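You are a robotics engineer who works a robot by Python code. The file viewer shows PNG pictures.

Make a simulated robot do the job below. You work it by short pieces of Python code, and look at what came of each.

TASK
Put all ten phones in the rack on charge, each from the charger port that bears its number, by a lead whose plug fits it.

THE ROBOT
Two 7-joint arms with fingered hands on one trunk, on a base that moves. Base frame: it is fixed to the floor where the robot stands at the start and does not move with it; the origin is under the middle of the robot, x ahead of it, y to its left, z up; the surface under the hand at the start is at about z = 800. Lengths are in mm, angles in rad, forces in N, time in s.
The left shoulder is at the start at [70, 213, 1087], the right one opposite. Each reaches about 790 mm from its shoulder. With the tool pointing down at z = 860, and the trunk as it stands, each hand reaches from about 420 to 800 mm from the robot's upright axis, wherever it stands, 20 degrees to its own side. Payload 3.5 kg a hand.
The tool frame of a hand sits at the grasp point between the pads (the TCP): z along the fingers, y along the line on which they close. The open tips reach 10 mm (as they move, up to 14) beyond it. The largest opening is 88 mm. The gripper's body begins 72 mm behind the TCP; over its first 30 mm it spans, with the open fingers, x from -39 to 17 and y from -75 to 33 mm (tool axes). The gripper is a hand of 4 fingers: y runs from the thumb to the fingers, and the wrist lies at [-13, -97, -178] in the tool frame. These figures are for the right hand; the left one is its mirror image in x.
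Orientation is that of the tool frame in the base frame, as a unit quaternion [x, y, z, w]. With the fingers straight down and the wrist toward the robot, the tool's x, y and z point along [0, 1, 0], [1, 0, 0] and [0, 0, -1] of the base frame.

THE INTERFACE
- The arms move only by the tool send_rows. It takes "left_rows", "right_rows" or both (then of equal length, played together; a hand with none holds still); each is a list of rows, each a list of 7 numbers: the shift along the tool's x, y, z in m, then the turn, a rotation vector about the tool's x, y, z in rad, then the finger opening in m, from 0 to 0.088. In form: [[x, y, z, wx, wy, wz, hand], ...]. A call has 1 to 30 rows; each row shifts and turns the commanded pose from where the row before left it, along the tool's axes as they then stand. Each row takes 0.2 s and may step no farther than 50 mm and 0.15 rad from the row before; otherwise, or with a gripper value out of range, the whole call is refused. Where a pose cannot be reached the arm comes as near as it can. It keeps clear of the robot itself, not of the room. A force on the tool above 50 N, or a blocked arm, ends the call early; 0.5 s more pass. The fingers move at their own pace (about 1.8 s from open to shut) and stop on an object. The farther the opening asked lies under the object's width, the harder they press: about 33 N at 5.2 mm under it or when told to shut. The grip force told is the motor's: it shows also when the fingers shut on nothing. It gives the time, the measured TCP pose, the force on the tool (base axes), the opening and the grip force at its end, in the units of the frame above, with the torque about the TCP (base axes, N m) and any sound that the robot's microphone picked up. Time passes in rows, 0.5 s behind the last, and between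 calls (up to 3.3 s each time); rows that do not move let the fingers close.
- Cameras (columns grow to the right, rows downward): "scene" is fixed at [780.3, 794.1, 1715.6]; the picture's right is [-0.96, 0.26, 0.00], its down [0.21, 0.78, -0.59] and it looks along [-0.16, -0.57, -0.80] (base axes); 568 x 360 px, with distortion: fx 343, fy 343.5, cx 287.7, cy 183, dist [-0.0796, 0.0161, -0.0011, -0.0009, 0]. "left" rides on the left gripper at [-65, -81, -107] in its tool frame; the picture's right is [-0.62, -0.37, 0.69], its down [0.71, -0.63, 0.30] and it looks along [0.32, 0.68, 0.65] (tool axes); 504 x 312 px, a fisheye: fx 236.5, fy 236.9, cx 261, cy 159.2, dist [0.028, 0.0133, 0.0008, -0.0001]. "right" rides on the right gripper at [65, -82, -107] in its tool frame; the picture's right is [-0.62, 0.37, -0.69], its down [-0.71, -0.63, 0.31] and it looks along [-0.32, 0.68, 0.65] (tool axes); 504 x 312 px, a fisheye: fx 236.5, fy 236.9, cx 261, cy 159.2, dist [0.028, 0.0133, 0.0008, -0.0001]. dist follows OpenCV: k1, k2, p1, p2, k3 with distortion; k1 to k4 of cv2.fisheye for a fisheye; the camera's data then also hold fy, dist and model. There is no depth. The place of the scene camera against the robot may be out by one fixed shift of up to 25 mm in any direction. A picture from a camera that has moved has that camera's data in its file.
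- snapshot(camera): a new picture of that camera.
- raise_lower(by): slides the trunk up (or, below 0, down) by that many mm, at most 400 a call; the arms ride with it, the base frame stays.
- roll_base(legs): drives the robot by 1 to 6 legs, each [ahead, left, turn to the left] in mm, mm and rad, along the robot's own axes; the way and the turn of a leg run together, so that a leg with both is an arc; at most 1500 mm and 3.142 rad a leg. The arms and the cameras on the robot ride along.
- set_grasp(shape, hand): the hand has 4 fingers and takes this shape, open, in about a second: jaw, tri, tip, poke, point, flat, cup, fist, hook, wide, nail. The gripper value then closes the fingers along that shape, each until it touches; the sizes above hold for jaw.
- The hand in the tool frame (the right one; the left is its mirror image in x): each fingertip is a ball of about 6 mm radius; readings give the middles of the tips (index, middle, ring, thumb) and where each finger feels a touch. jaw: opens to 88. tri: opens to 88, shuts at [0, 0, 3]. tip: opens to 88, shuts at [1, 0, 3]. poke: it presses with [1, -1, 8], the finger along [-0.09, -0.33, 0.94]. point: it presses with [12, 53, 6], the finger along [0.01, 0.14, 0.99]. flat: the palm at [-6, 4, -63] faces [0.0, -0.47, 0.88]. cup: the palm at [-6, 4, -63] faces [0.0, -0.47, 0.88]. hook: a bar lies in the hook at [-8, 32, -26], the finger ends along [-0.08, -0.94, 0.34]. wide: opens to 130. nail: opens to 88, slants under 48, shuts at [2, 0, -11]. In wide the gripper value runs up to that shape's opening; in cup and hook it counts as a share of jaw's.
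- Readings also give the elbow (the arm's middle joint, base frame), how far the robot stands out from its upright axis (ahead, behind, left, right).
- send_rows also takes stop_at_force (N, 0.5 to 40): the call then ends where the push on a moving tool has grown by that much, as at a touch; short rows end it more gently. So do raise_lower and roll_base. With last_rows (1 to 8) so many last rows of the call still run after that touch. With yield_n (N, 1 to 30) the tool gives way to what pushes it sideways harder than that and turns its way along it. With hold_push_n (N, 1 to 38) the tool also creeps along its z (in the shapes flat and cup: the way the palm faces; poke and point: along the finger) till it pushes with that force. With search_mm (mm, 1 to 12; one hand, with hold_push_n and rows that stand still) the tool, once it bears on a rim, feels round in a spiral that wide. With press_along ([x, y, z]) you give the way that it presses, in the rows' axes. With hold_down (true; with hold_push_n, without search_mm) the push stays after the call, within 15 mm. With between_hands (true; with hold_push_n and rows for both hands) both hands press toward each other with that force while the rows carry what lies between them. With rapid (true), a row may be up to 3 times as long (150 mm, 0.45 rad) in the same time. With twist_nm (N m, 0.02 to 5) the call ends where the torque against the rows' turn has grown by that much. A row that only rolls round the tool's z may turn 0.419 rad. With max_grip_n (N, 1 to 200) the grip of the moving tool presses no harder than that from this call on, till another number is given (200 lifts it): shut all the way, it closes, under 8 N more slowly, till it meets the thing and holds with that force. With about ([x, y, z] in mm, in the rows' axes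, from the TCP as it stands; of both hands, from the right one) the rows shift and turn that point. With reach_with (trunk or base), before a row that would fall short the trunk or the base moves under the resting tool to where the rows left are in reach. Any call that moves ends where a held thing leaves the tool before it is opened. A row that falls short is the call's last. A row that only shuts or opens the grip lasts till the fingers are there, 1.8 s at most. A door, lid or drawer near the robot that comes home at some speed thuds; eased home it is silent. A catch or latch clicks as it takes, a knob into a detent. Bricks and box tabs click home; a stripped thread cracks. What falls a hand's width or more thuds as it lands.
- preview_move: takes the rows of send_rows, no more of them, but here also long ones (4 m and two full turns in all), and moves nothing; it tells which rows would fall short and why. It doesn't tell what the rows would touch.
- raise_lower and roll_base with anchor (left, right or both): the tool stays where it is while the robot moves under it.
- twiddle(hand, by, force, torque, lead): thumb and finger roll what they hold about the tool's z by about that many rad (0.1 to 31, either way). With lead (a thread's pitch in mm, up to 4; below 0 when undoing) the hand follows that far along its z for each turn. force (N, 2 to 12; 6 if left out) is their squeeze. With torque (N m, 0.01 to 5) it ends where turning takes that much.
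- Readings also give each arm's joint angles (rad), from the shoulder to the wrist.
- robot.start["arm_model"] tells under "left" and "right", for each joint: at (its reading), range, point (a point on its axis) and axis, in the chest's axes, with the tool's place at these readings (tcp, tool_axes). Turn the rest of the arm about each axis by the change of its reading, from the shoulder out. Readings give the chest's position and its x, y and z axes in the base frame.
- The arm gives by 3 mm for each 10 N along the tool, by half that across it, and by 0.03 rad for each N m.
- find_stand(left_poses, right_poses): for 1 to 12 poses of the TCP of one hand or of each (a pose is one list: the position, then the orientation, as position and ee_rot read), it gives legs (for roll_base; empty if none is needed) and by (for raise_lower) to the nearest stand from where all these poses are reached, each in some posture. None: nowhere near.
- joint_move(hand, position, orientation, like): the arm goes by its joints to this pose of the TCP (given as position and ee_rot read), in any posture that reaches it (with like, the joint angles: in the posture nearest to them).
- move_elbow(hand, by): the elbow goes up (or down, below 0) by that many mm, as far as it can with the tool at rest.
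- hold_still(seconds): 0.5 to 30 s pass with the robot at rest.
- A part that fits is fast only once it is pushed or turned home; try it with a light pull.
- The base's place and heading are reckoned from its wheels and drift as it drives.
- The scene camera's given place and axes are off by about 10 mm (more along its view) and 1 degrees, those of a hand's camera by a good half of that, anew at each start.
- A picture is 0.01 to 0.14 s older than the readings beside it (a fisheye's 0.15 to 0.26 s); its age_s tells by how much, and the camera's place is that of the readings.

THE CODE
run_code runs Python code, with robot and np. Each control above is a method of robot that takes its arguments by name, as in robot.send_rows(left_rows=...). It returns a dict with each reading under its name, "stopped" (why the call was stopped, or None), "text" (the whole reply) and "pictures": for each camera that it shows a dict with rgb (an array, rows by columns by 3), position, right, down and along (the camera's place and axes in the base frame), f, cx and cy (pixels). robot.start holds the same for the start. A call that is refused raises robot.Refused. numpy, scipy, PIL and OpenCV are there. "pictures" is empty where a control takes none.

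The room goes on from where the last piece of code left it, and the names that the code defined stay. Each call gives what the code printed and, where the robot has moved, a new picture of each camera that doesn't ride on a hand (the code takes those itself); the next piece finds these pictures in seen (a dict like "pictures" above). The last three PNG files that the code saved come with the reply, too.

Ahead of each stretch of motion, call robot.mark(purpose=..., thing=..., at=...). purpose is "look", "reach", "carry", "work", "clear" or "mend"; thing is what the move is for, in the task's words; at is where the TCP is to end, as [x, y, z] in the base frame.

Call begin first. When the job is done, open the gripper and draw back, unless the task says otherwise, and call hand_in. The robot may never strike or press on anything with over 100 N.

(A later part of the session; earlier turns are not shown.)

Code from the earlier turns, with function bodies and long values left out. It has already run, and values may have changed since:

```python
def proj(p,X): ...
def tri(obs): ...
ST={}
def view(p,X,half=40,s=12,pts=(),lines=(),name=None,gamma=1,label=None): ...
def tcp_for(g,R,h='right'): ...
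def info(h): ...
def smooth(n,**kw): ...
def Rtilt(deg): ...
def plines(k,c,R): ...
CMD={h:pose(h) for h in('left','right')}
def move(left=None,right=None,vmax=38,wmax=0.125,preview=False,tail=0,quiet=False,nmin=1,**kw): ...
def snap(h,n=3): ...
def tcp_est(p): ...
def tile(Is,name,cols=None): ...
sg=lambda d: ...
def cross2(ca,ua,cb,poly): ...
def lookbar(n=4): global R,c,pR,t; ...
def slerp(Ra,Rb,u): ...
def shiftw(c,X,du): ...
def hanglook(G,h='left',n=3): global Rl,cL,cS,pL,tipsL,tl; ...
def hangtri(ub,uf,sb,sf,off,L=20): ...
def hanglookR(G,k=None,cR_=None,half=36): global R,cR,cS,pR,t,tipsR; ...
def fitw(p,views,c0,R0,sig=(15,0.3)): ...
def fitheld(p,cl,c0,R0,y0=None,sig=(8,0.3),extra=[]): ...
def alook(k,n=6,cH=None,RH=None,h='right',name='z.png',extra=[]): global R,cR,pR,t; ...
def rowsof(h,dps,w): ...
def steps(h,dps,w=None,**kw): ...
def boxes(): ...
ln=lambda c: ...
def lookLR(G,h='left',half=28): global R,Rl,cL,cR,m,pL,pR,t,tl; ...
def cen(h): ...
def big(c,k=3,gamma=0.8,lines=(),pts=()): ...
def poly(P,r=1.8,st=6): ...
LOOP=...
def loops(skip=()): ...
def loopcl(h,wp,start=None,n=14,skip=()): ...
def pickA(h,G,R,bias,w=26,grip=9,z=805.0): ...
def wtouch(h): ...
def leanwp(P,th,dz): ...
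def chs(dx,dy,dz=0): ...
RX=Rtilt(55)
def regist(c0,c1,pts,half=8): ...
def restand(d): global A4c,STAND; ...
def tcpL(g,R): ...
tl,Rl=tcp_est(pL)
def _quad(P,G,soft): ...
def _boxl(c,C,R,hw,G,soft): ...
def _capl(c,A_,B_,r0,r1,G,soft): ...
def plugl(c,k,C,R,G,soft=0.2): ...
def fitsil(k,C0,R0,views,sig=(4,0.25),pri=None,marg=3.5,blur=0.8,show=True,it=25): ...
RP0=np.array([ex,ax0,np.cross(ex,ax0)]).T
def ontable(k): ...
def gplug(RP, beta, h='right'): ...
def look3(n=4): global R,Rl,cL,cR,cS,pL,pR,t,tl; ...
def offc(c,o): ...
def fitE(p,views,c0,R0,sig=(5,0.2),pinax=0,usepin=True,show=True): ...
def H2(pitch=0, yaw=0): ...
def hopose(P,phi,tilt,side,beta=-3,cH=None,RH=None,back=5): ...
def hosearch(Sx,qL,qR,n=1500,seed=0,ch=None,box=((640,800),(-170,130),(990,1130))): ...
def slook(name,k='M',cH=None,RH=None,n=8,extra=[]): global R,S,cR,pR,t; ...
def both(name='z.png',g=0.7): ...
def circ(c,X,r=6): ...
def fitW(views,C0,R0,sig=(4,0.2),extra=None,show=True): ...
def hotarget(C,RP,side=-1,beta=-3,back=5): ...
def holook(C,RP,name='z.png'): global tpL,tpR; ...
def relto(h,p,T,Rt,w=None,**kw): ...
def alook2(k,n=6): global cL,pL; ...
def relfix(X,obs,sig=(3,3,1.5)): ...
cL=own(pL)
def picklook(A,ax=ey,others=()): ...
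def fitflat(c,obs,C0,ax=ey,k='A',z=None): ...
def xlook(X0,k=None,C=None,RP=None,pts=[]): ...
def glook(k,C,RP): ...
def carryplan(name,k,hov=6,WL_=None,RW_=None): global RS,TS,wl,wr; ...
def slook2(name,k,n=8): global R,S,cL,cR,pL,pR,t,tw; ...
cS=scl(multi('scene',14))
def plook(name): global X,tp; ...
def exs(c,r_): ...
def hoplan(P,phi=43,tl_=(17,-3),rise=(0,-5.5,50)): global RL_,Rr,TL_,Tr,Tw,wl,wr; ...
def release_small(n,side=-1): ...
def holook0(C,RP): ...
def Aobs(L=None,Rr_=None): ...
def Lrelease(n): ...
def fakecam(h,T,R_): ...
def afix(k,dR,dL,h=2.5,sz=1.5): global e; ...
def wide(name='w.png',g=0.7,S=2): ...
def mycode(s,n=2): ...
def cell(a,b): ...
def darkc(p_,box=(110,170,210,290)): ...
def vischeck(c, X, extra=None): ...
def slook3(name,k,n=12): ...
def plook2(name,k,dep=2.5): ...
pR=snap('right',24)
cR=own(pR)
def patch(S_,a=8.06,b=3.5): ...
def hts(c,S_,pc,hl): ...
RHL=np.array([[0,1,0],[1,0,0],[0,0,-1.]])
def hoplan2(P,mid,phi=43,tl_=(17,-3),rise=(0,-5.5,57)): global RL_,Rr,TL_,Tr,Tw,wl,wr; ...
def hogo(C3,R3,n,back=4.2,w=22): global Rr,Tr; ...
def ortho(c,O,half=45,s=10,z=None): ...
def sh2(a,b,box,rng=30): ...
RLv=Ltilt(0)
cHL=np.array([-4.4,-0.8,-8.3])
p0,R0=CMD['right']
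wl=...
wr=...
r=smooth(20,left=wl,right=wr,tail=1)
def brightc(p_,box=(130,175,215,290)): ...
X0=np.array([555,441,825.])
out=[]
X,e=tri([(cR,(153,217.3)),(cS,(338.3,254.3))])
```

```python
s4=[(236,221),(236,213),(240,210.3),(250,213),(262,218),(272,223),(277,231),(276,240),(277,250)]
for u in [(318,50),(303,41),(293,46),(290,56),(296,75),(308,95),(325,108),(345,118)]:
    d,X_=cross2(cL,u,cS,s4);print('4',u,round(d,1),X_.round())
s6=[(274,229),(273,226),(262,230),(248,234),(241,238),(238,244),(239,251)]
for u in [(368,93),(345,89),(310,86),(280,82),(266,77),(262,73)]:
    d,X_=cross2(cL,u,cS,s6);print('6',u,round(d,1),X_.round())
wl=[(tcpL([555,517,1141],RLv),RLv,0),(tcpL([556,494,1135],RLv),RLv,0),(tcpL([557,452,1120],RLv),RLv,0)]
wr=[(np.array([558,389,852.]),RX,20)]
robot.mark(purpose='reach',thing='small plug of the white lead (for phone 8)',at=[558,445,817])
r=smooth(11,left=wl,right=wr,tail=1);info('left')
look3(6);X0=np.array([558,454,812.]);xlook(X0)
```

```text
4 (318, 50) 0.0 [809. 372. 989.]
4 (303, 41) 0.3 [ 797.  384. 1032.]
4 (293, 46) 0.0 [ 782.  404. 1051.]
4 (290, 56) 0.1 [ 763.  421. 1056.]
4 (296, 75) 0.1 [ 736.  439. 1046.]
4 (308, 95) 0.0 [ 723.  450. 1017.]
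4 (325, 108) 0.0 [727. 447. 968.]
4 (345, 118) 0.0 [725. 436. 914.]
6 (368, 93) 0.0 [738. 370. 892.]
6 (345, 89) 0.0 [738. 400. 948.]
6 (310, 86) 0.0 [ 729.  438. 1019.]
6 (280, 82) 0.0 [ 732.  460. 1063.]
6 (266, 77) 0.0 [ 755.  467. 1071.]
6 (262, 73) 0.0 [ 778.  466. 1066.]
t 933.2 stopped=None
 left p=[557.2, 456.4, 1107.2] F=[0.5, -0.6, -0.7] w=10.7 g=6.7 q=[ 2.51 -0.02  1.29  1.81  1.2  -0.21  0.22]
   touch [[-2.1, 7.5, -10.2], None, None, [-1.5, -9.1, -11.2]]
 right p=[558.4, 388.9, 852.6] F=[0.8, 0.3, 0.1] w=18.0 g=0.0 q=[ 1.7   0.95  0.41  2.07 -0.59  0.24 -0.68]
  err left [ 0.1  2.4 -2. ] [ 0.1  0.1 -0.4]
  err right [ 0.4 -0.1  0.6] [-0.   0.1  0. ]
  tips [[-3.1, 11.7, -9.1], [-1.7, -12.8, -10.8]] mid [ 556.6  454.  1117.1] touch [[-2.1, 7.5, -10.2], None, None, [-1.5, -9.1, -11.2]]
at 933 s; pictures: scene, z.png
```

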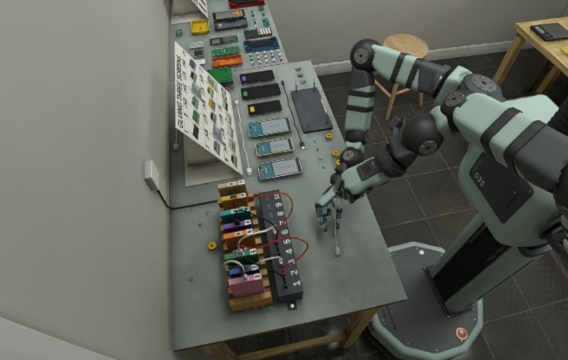

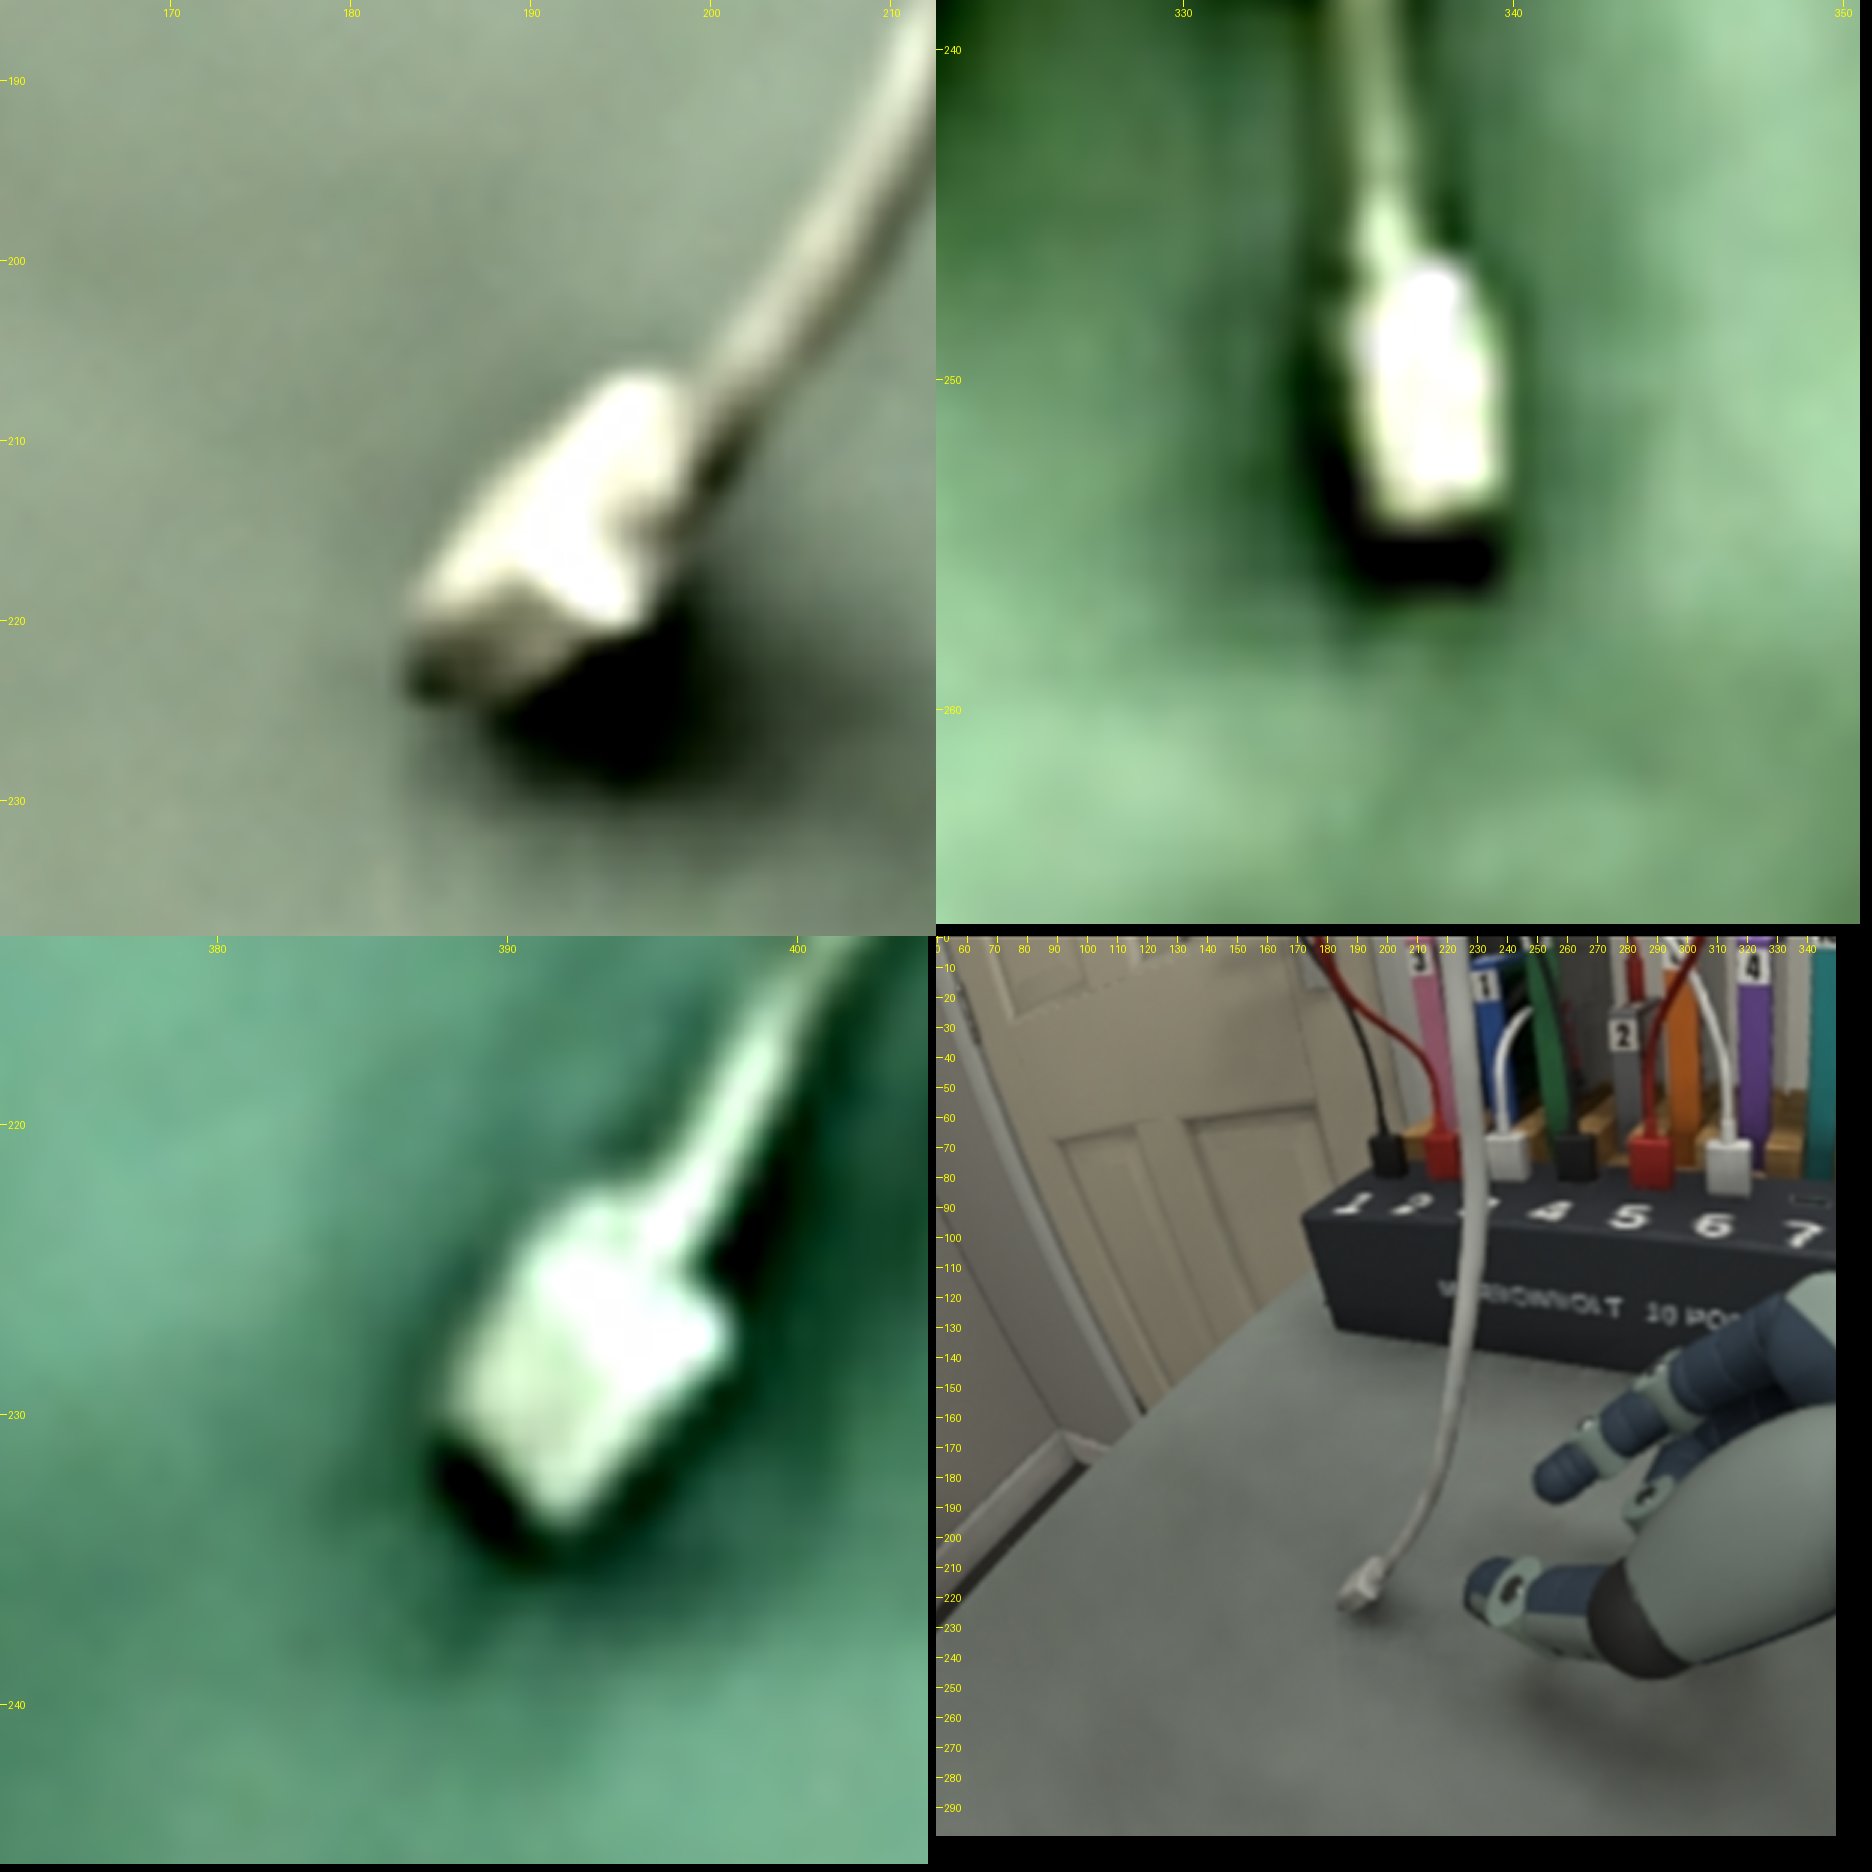

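```python
LOOP[4]=[(809,371,965),(809,372,989),(797,384,1032),(782,404,1051),(763,421,1056),(736,439,1046),(723,450,1017),(726,447,968),(724,436,914),(721,434,890)]
LOOP[6]=[(719,374,885),(726,378,908),(733,398,948),(729,438,1019),(732,460,1063),(755,467,1071),(778,466,1066),(800,463,1040),(813,461,1000)]
cx_,cy_,cz_=5.6,9.0,3.0
oR=[((cx_,-cy_,cz_),(196.2,206)),((-cx_,-cy_,cz_),(189.3,215.8)),((-cx_,-cy_,-cz_),(195.8,220.5)),((-cx_,cy_,cz_),(183.8,219.8)),((-4,15.7,0),(183.8,224))]
oS=[((cx_,-cy_,cz_),(334.5,247.7)),((-cx_,-cy_,cz_),(339.2,247.3)),((cx_,cy_,cz_),(335.3,254.5)),((-cx_,cy_,cz_),(339.9,254)),((0,15.7,1),(337.5,256.5))]
oL=[((cx_,-cy_,cz_),(391.3,222.8)),((cx_,cy_,cz_),(387.8,229.7)),((-cx_,cy_,cz_),(392,233.8)),((-cx_,-cy_,-cz_),(398,227.2))]
C1,R1=fitW([(cR,0.2,oR),(cS,1.0,oS),(cL,1.5,oL)],np.array([558,455,812.]),RP0,extra=lambda c,r_:[ontable('C')(c,r_)]);print(C1,R1[:,1],R1[:,0])
xlook(C1,'C',C1,R1)
```

```text
res [ 0.4 -0.3  0.3  0.1 -0.3 -0.1 -0.9  1.   0.4 -0.8  0.4  0.8 -0.5  0.4  0.4 -0.1 -0.4 -0.4  0.2 -0.6  0.1  0.7 -0.  -0.7 -0.3  0.2  0.1 -0.2] offs [ 0.   0.  -0.1 -0.   0.5  0.2] 
 d(local) [-1.4 -5.2 -5.6] rot(local) [-1.1 -0.1  0.3]
[556.26 447.43 811.73] [ 0.02  0.69 -0.72] [ 1.   -0.03 -0.  ]
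at 933 s; pictures: z.png
```

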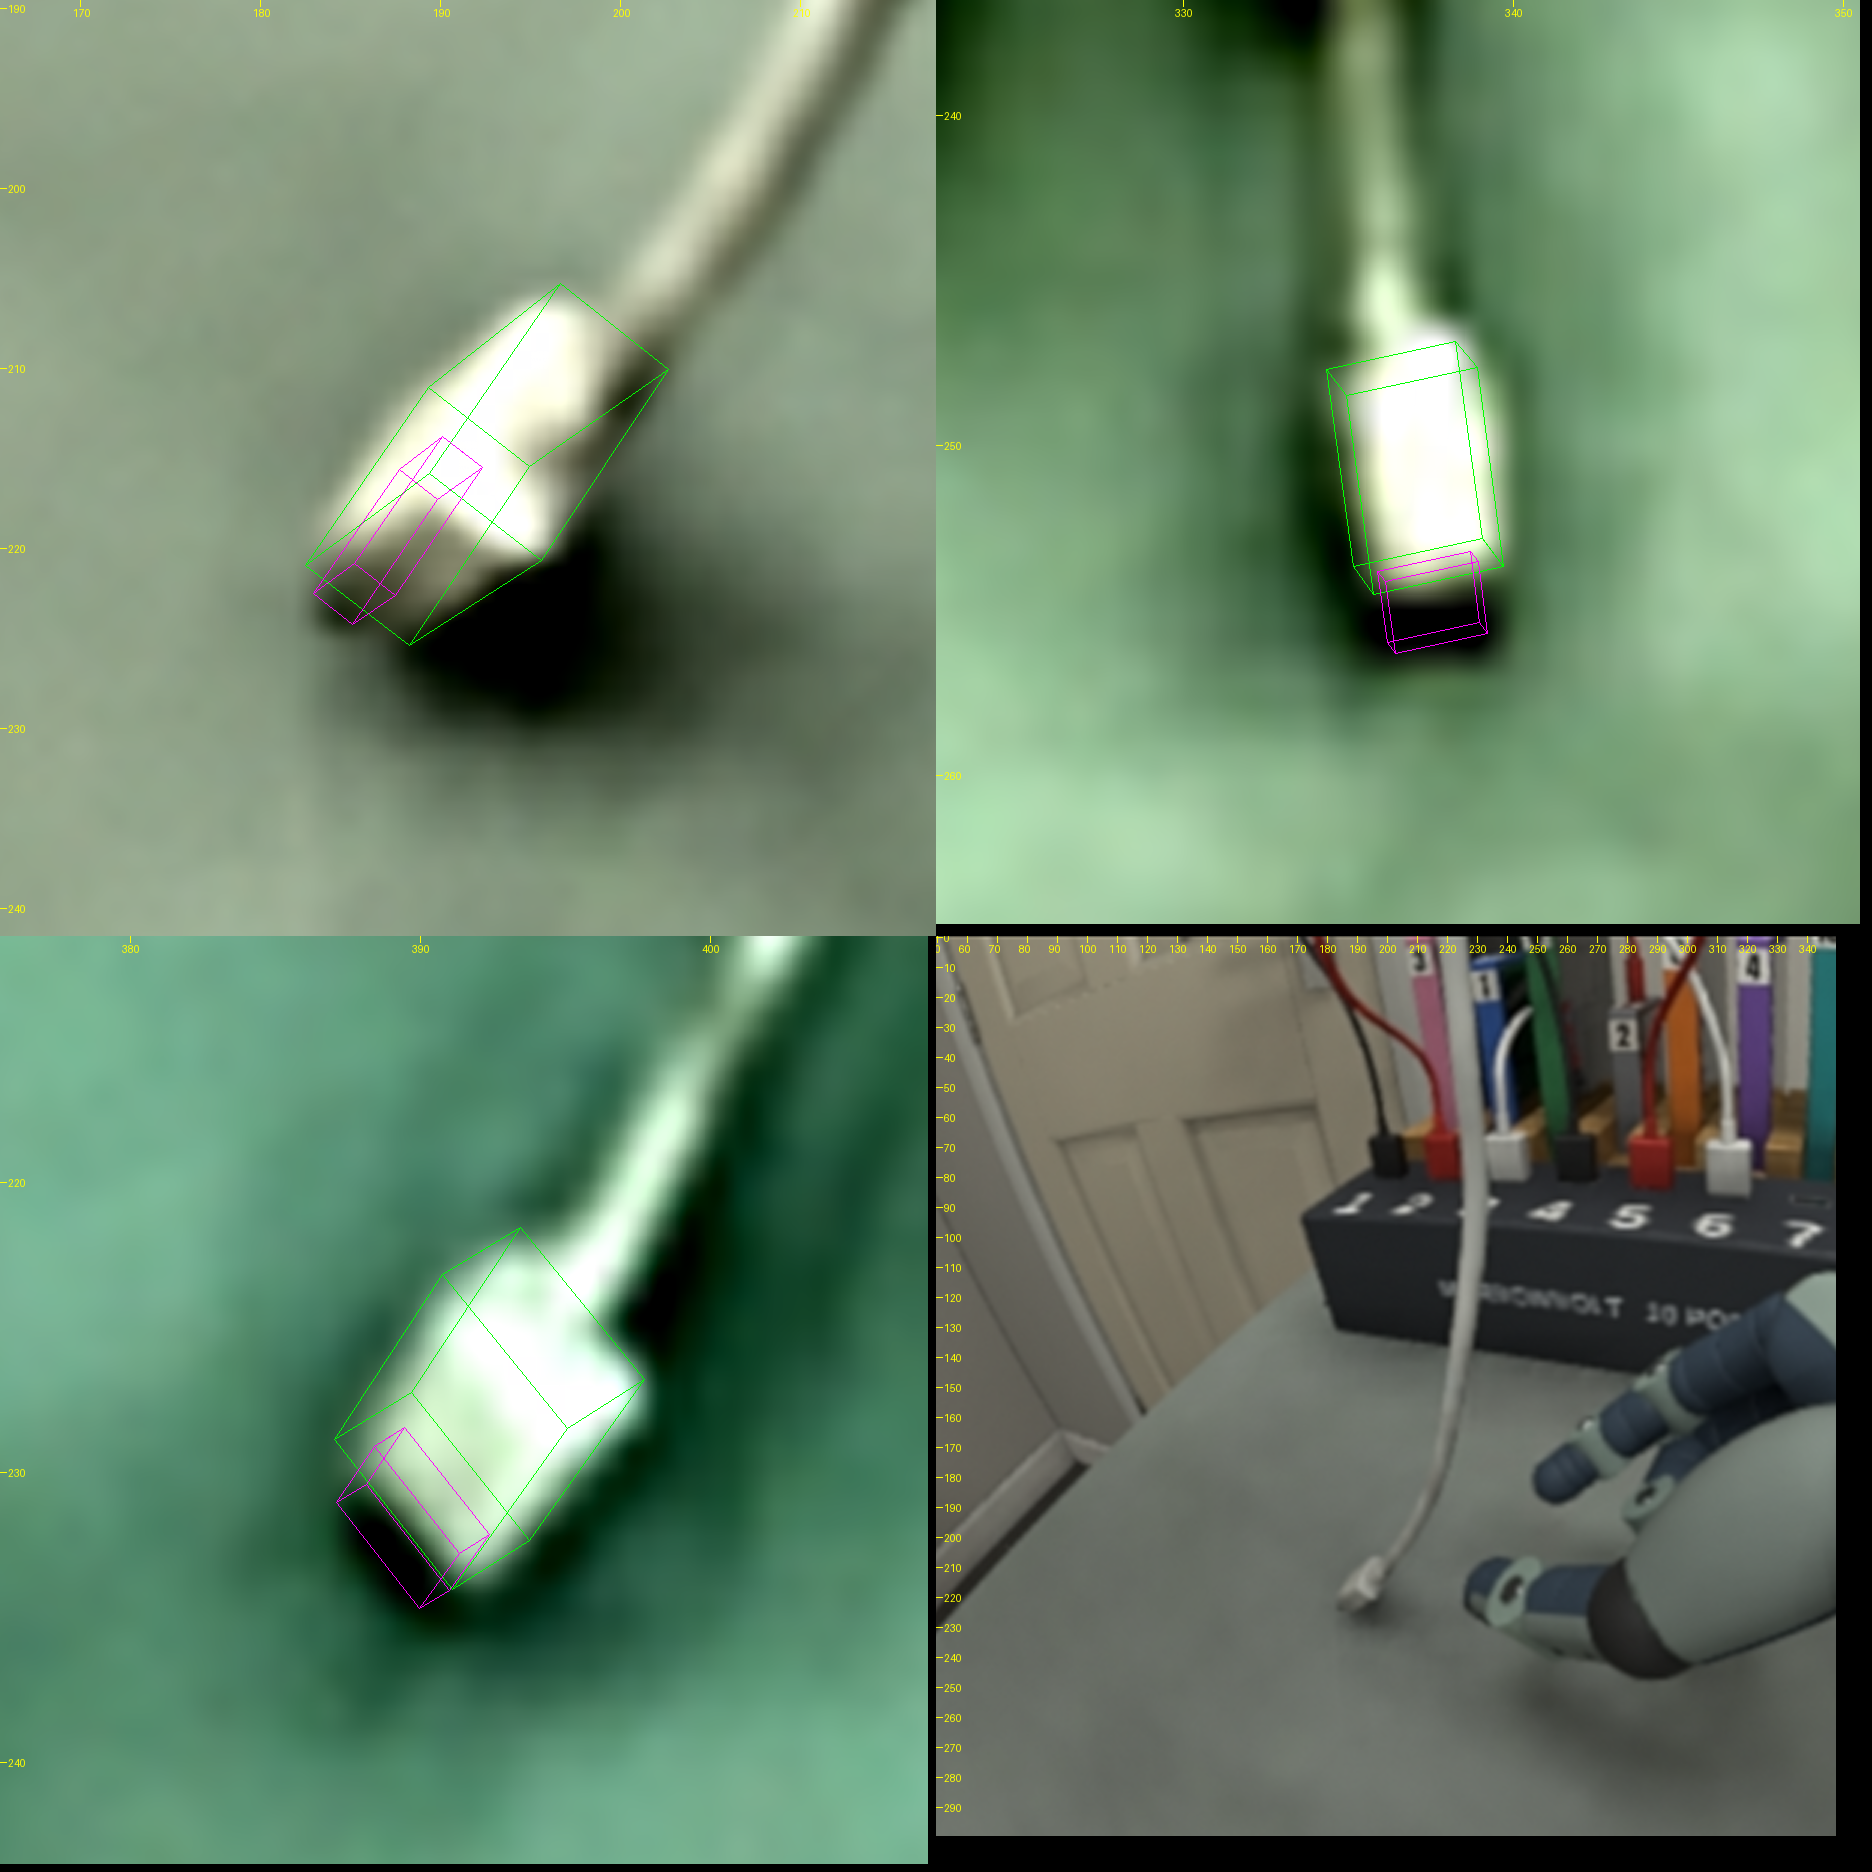

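```python
CM,RM=C1,R1
Rr=gplug(RM,-5.5);g=CM-RM[:,1]*4.8-0.6*Rr[:,0]
T=tcp_for(g,Rr);t,R=tcp_est(pR);d=(CMD['right'][0]-t)*0.7;print(d)
r=move(right=[(T+d-Rr[:,2]*18-Rr[:,0]*4,slerp(CMD['right'][1],Rr,.6),19),(T+d,Rr,19)],nmin=7,tail=1)
look3(6);glook('C',CM,RM)
```

```text
[-0.3   0.09 -0.38]
t 935.0 stopped=None
 right p=[556.1, 441.3, 815.2] F=[0.3, 0.0, -0.3] w=17.4 g=0.2 q=[ 1.57  0.74  0.5   2.04 -0.58  0.47 -0.68]
  err right [ 0.3 -0.3 -0.4] [ 0.1  0.2 -0. ]
pinch in plug [-0.9 -3.6 -1.2]
at 935 s; pictures: scene, z.png
```

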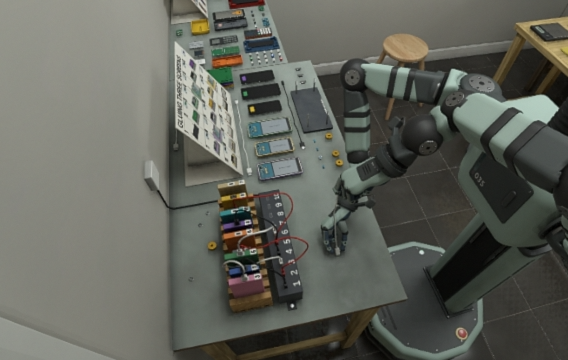

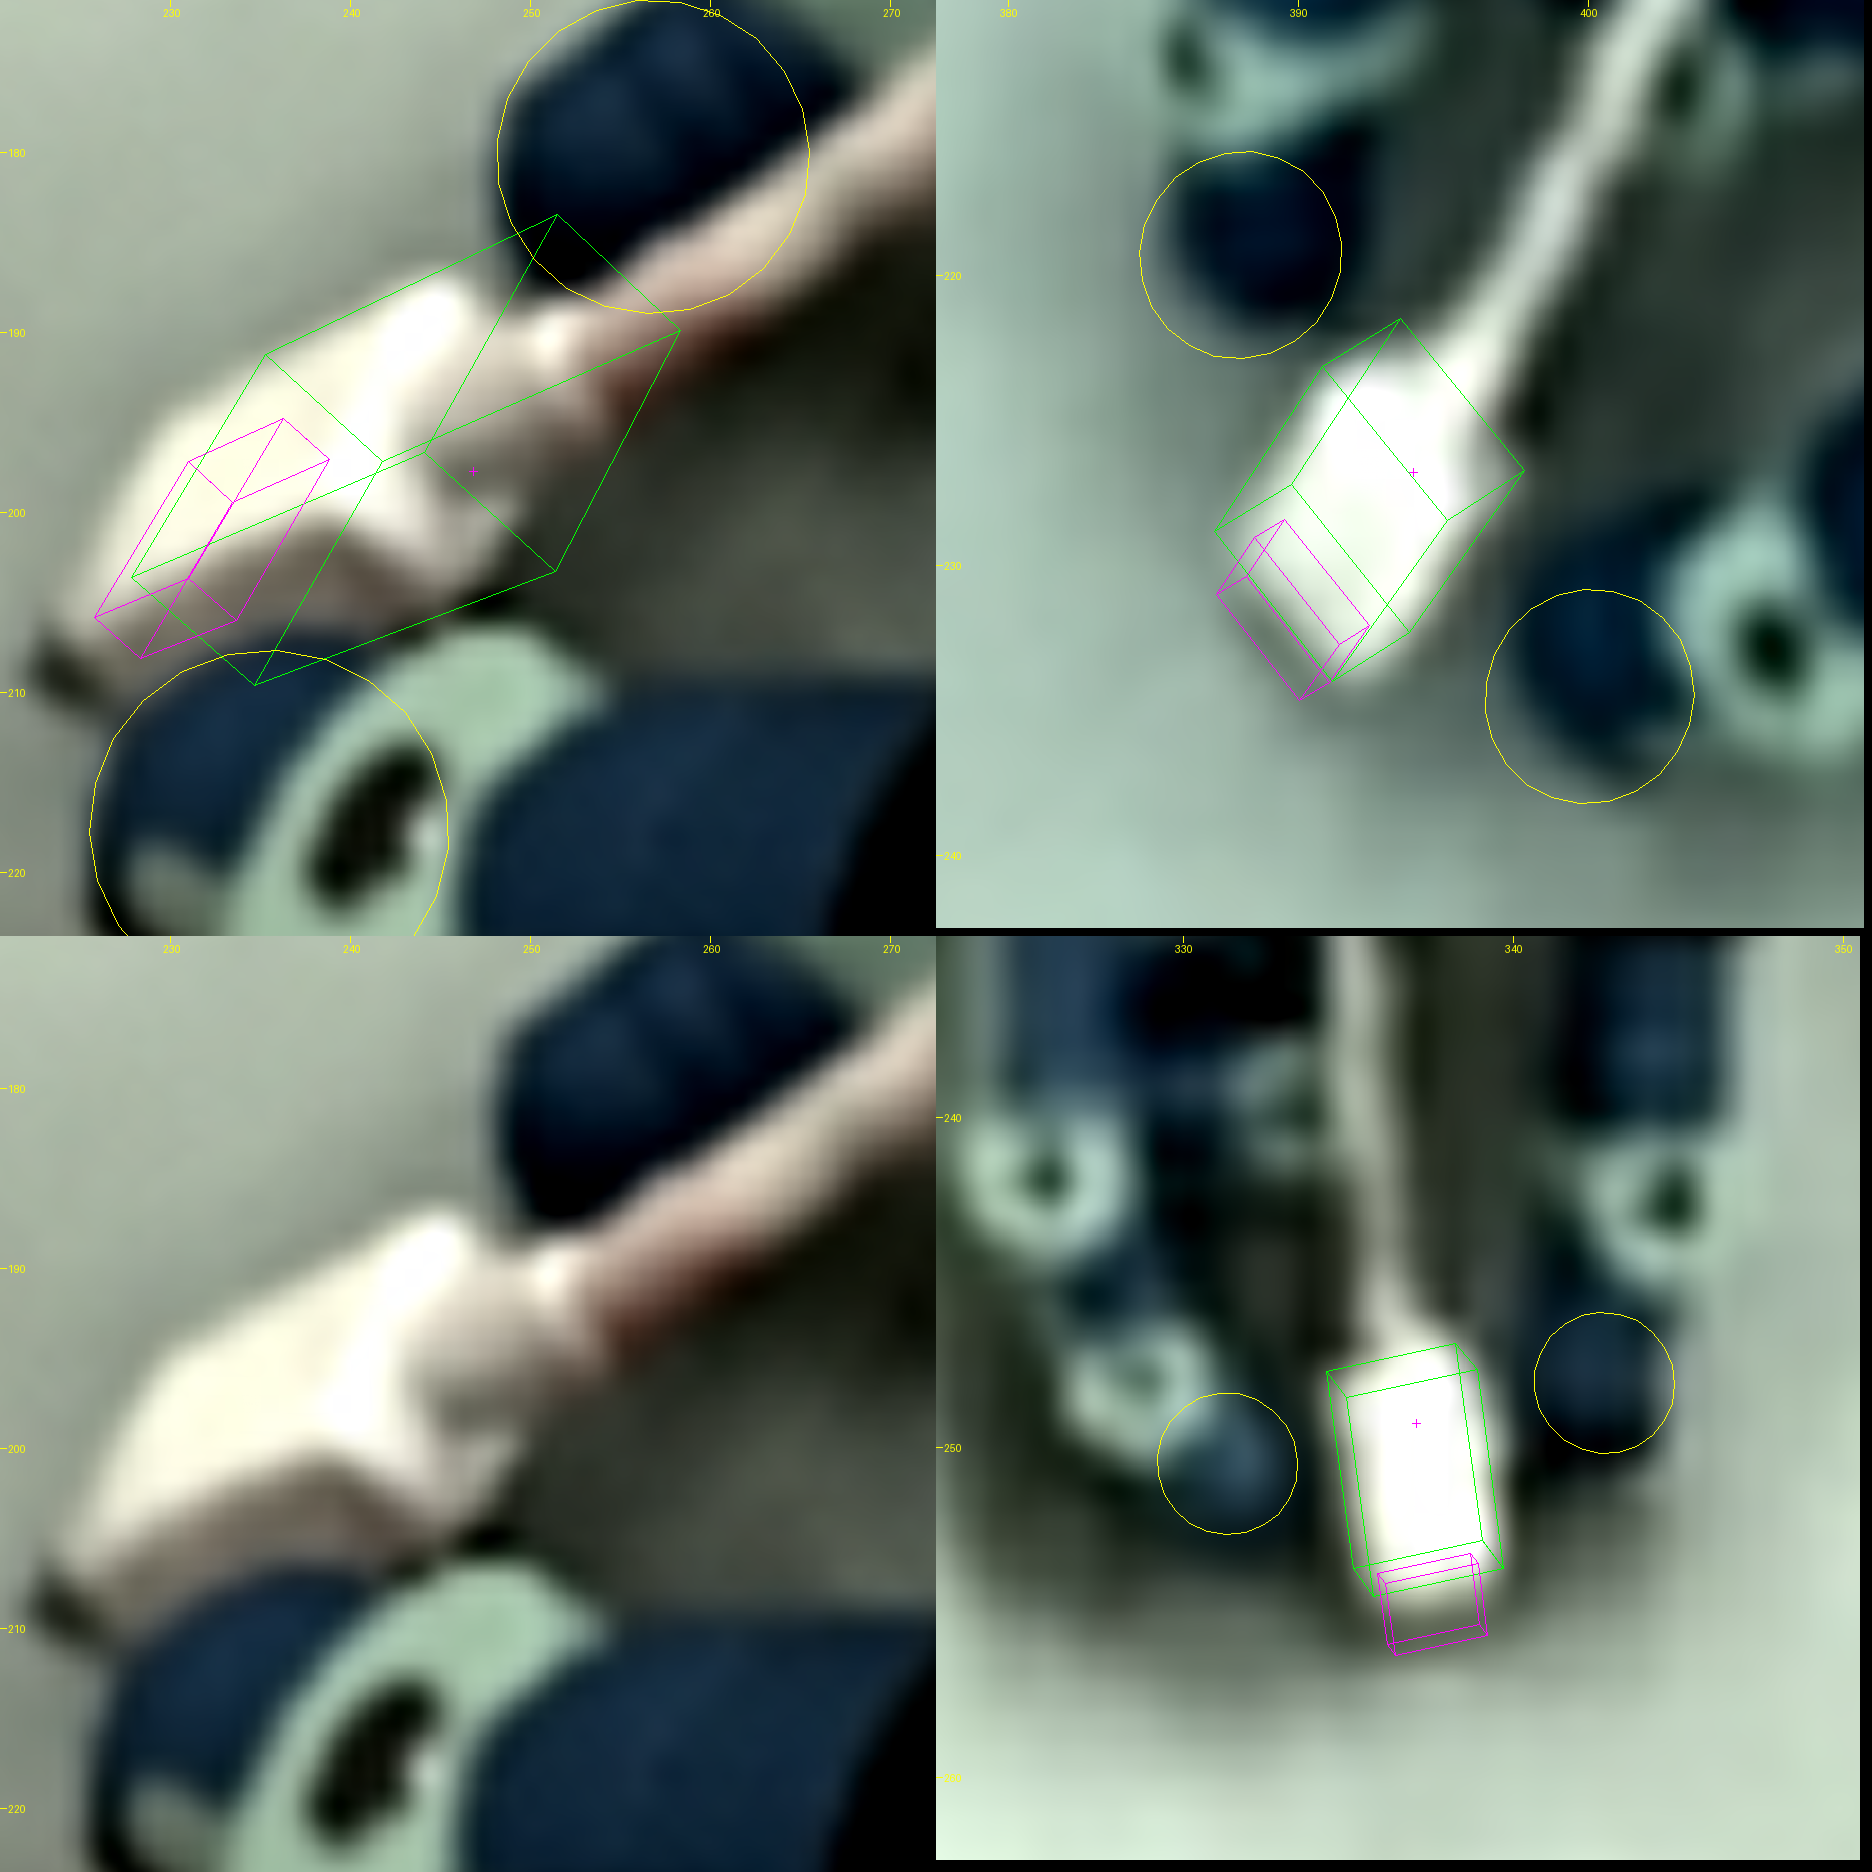

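```python
oR2=[((cx_,-cy_,cz_),(245.3,186.7)),((cx_,cy_,cz_),(228.7,194.7)),((-cx_,cy_,cz_),(223.2,206.7)),((-cx_,-cy_,cz_),(238.9,199.8)),((-cx_,-cy_,-cz_),(246,205.3))]
oS2=[(a,(b[0],b[1]+0.2)) for a,b in oS];oL2=[(a,(b[0]-0.2,b[1]+0.3)) for a,b in oL]
C2,R2=fitW([(cR,0.15,oR2),(cS,0.7,oS2),(cL,1.0,oL2)],CM,RM,sig=(3,0.1),extra=lambda c,r_:[ontable('C')(c,r_)*.6]);print(C2,R2[:,1],R2[:,0])
glook('C',C2,R2);print('axis in hand',R.T@R2,ST['right_fingertips'])
for c in (cR,cL,cS): print((np.stack([proj(c,C2+R2[:,i])-proj(c,C2) for i in range(3)],1)).round(2))
```

```text
res [ 0.1 -0.2  0.6 -0.3 -0.4  0.1  0.1 -0.1 -0.   0.3  0.4  1.  -0.6  0.3  0.6  0.  -0.2 -0.5  0.5 -0.6 -0.   0.8 -0.1 -0.3 -0.1  0.4  0.1 -0.4] offs [-0.   0.  -1.3 -0.6  0.3 -1.8] 
 d(local) [-2.9  2.5  1.5] rot(local) [ 0.9 -2.6  2.2]
[553.47 450.35 810.92] [-0.02  0.7  -0.71] [ 1.    0.02 -0.  ]
pinch in plug [ 1.6 -6.3 -2.6]
axis in hand [[ 0.04 -0.08  1.  ]
 [ 1.   -0.04 -0.05]
 [ 0.04  1.    0.08]] [[0.1, 16.1, 3.2], [-7.4, -3.2, -40.1], [-20.8, -5.7, -47.2], [0.7, -17.5, 3.0]]
[[ 0.56 -0.9  -1.1 ]
 [-1.14  0.4  -0.93]]
[[-0.38 -0.2  -0.4 ]
 [-0.43  0.32  0.28]]
[[-0.33  0.06  0.11]
 [ 0.09  0.32  0.12]]
at 935 s; pictures: z.png
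```

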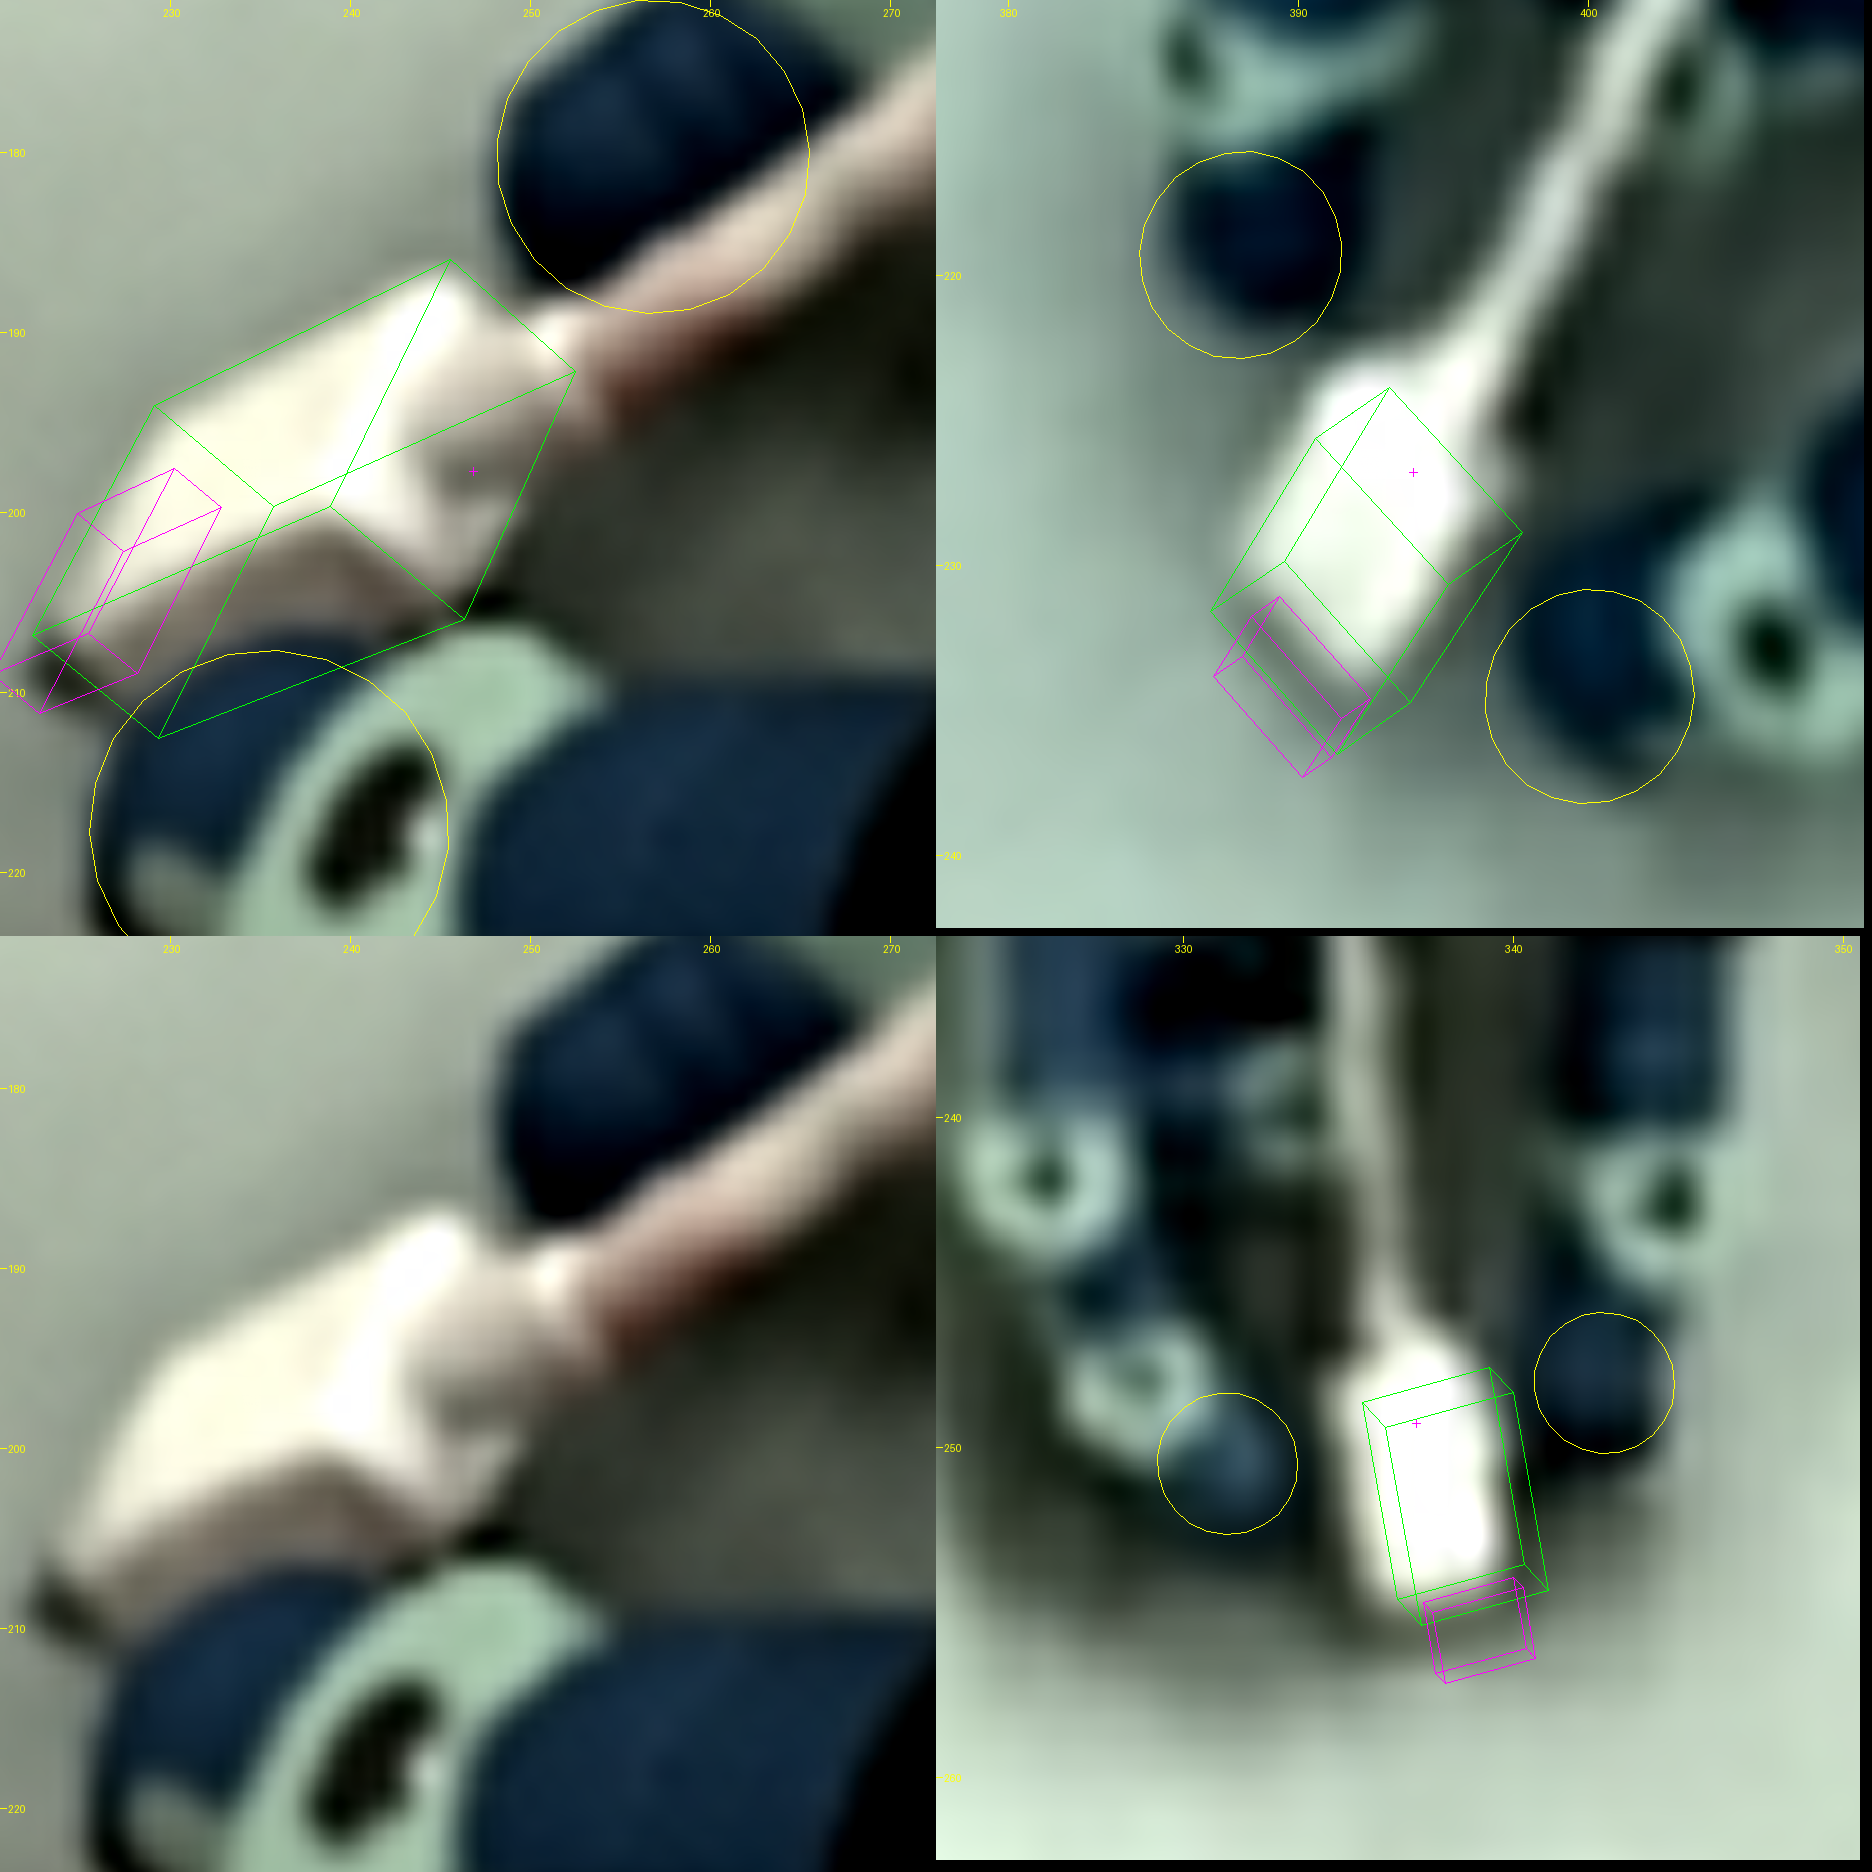

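```python
dv=RM@np.array([-0.6,3.0,1.9])
r=steps('right',[dv*.5,dv*.5,dv*0,dv*0],19)
look3(6);glook('C',CM,RM)
```

```text
t 935.9 stopped=None
 right p=[556.9, 445.6, 816.3] F=[0.0, 0.24, -0.02] w=17.4 g=0.1 q=[ 1.57  0.73  0.51  2.04 -0.58  0.48 -0.68]
  tips [[0.1, 16.1, 3.2], [0.7, -17.5, 3.0]] mid [556.3 448.2 814.6] touch None
pinch in plug [-0.4 -1.6  2.2]
at 936 s; pictures: scene, z.png
```

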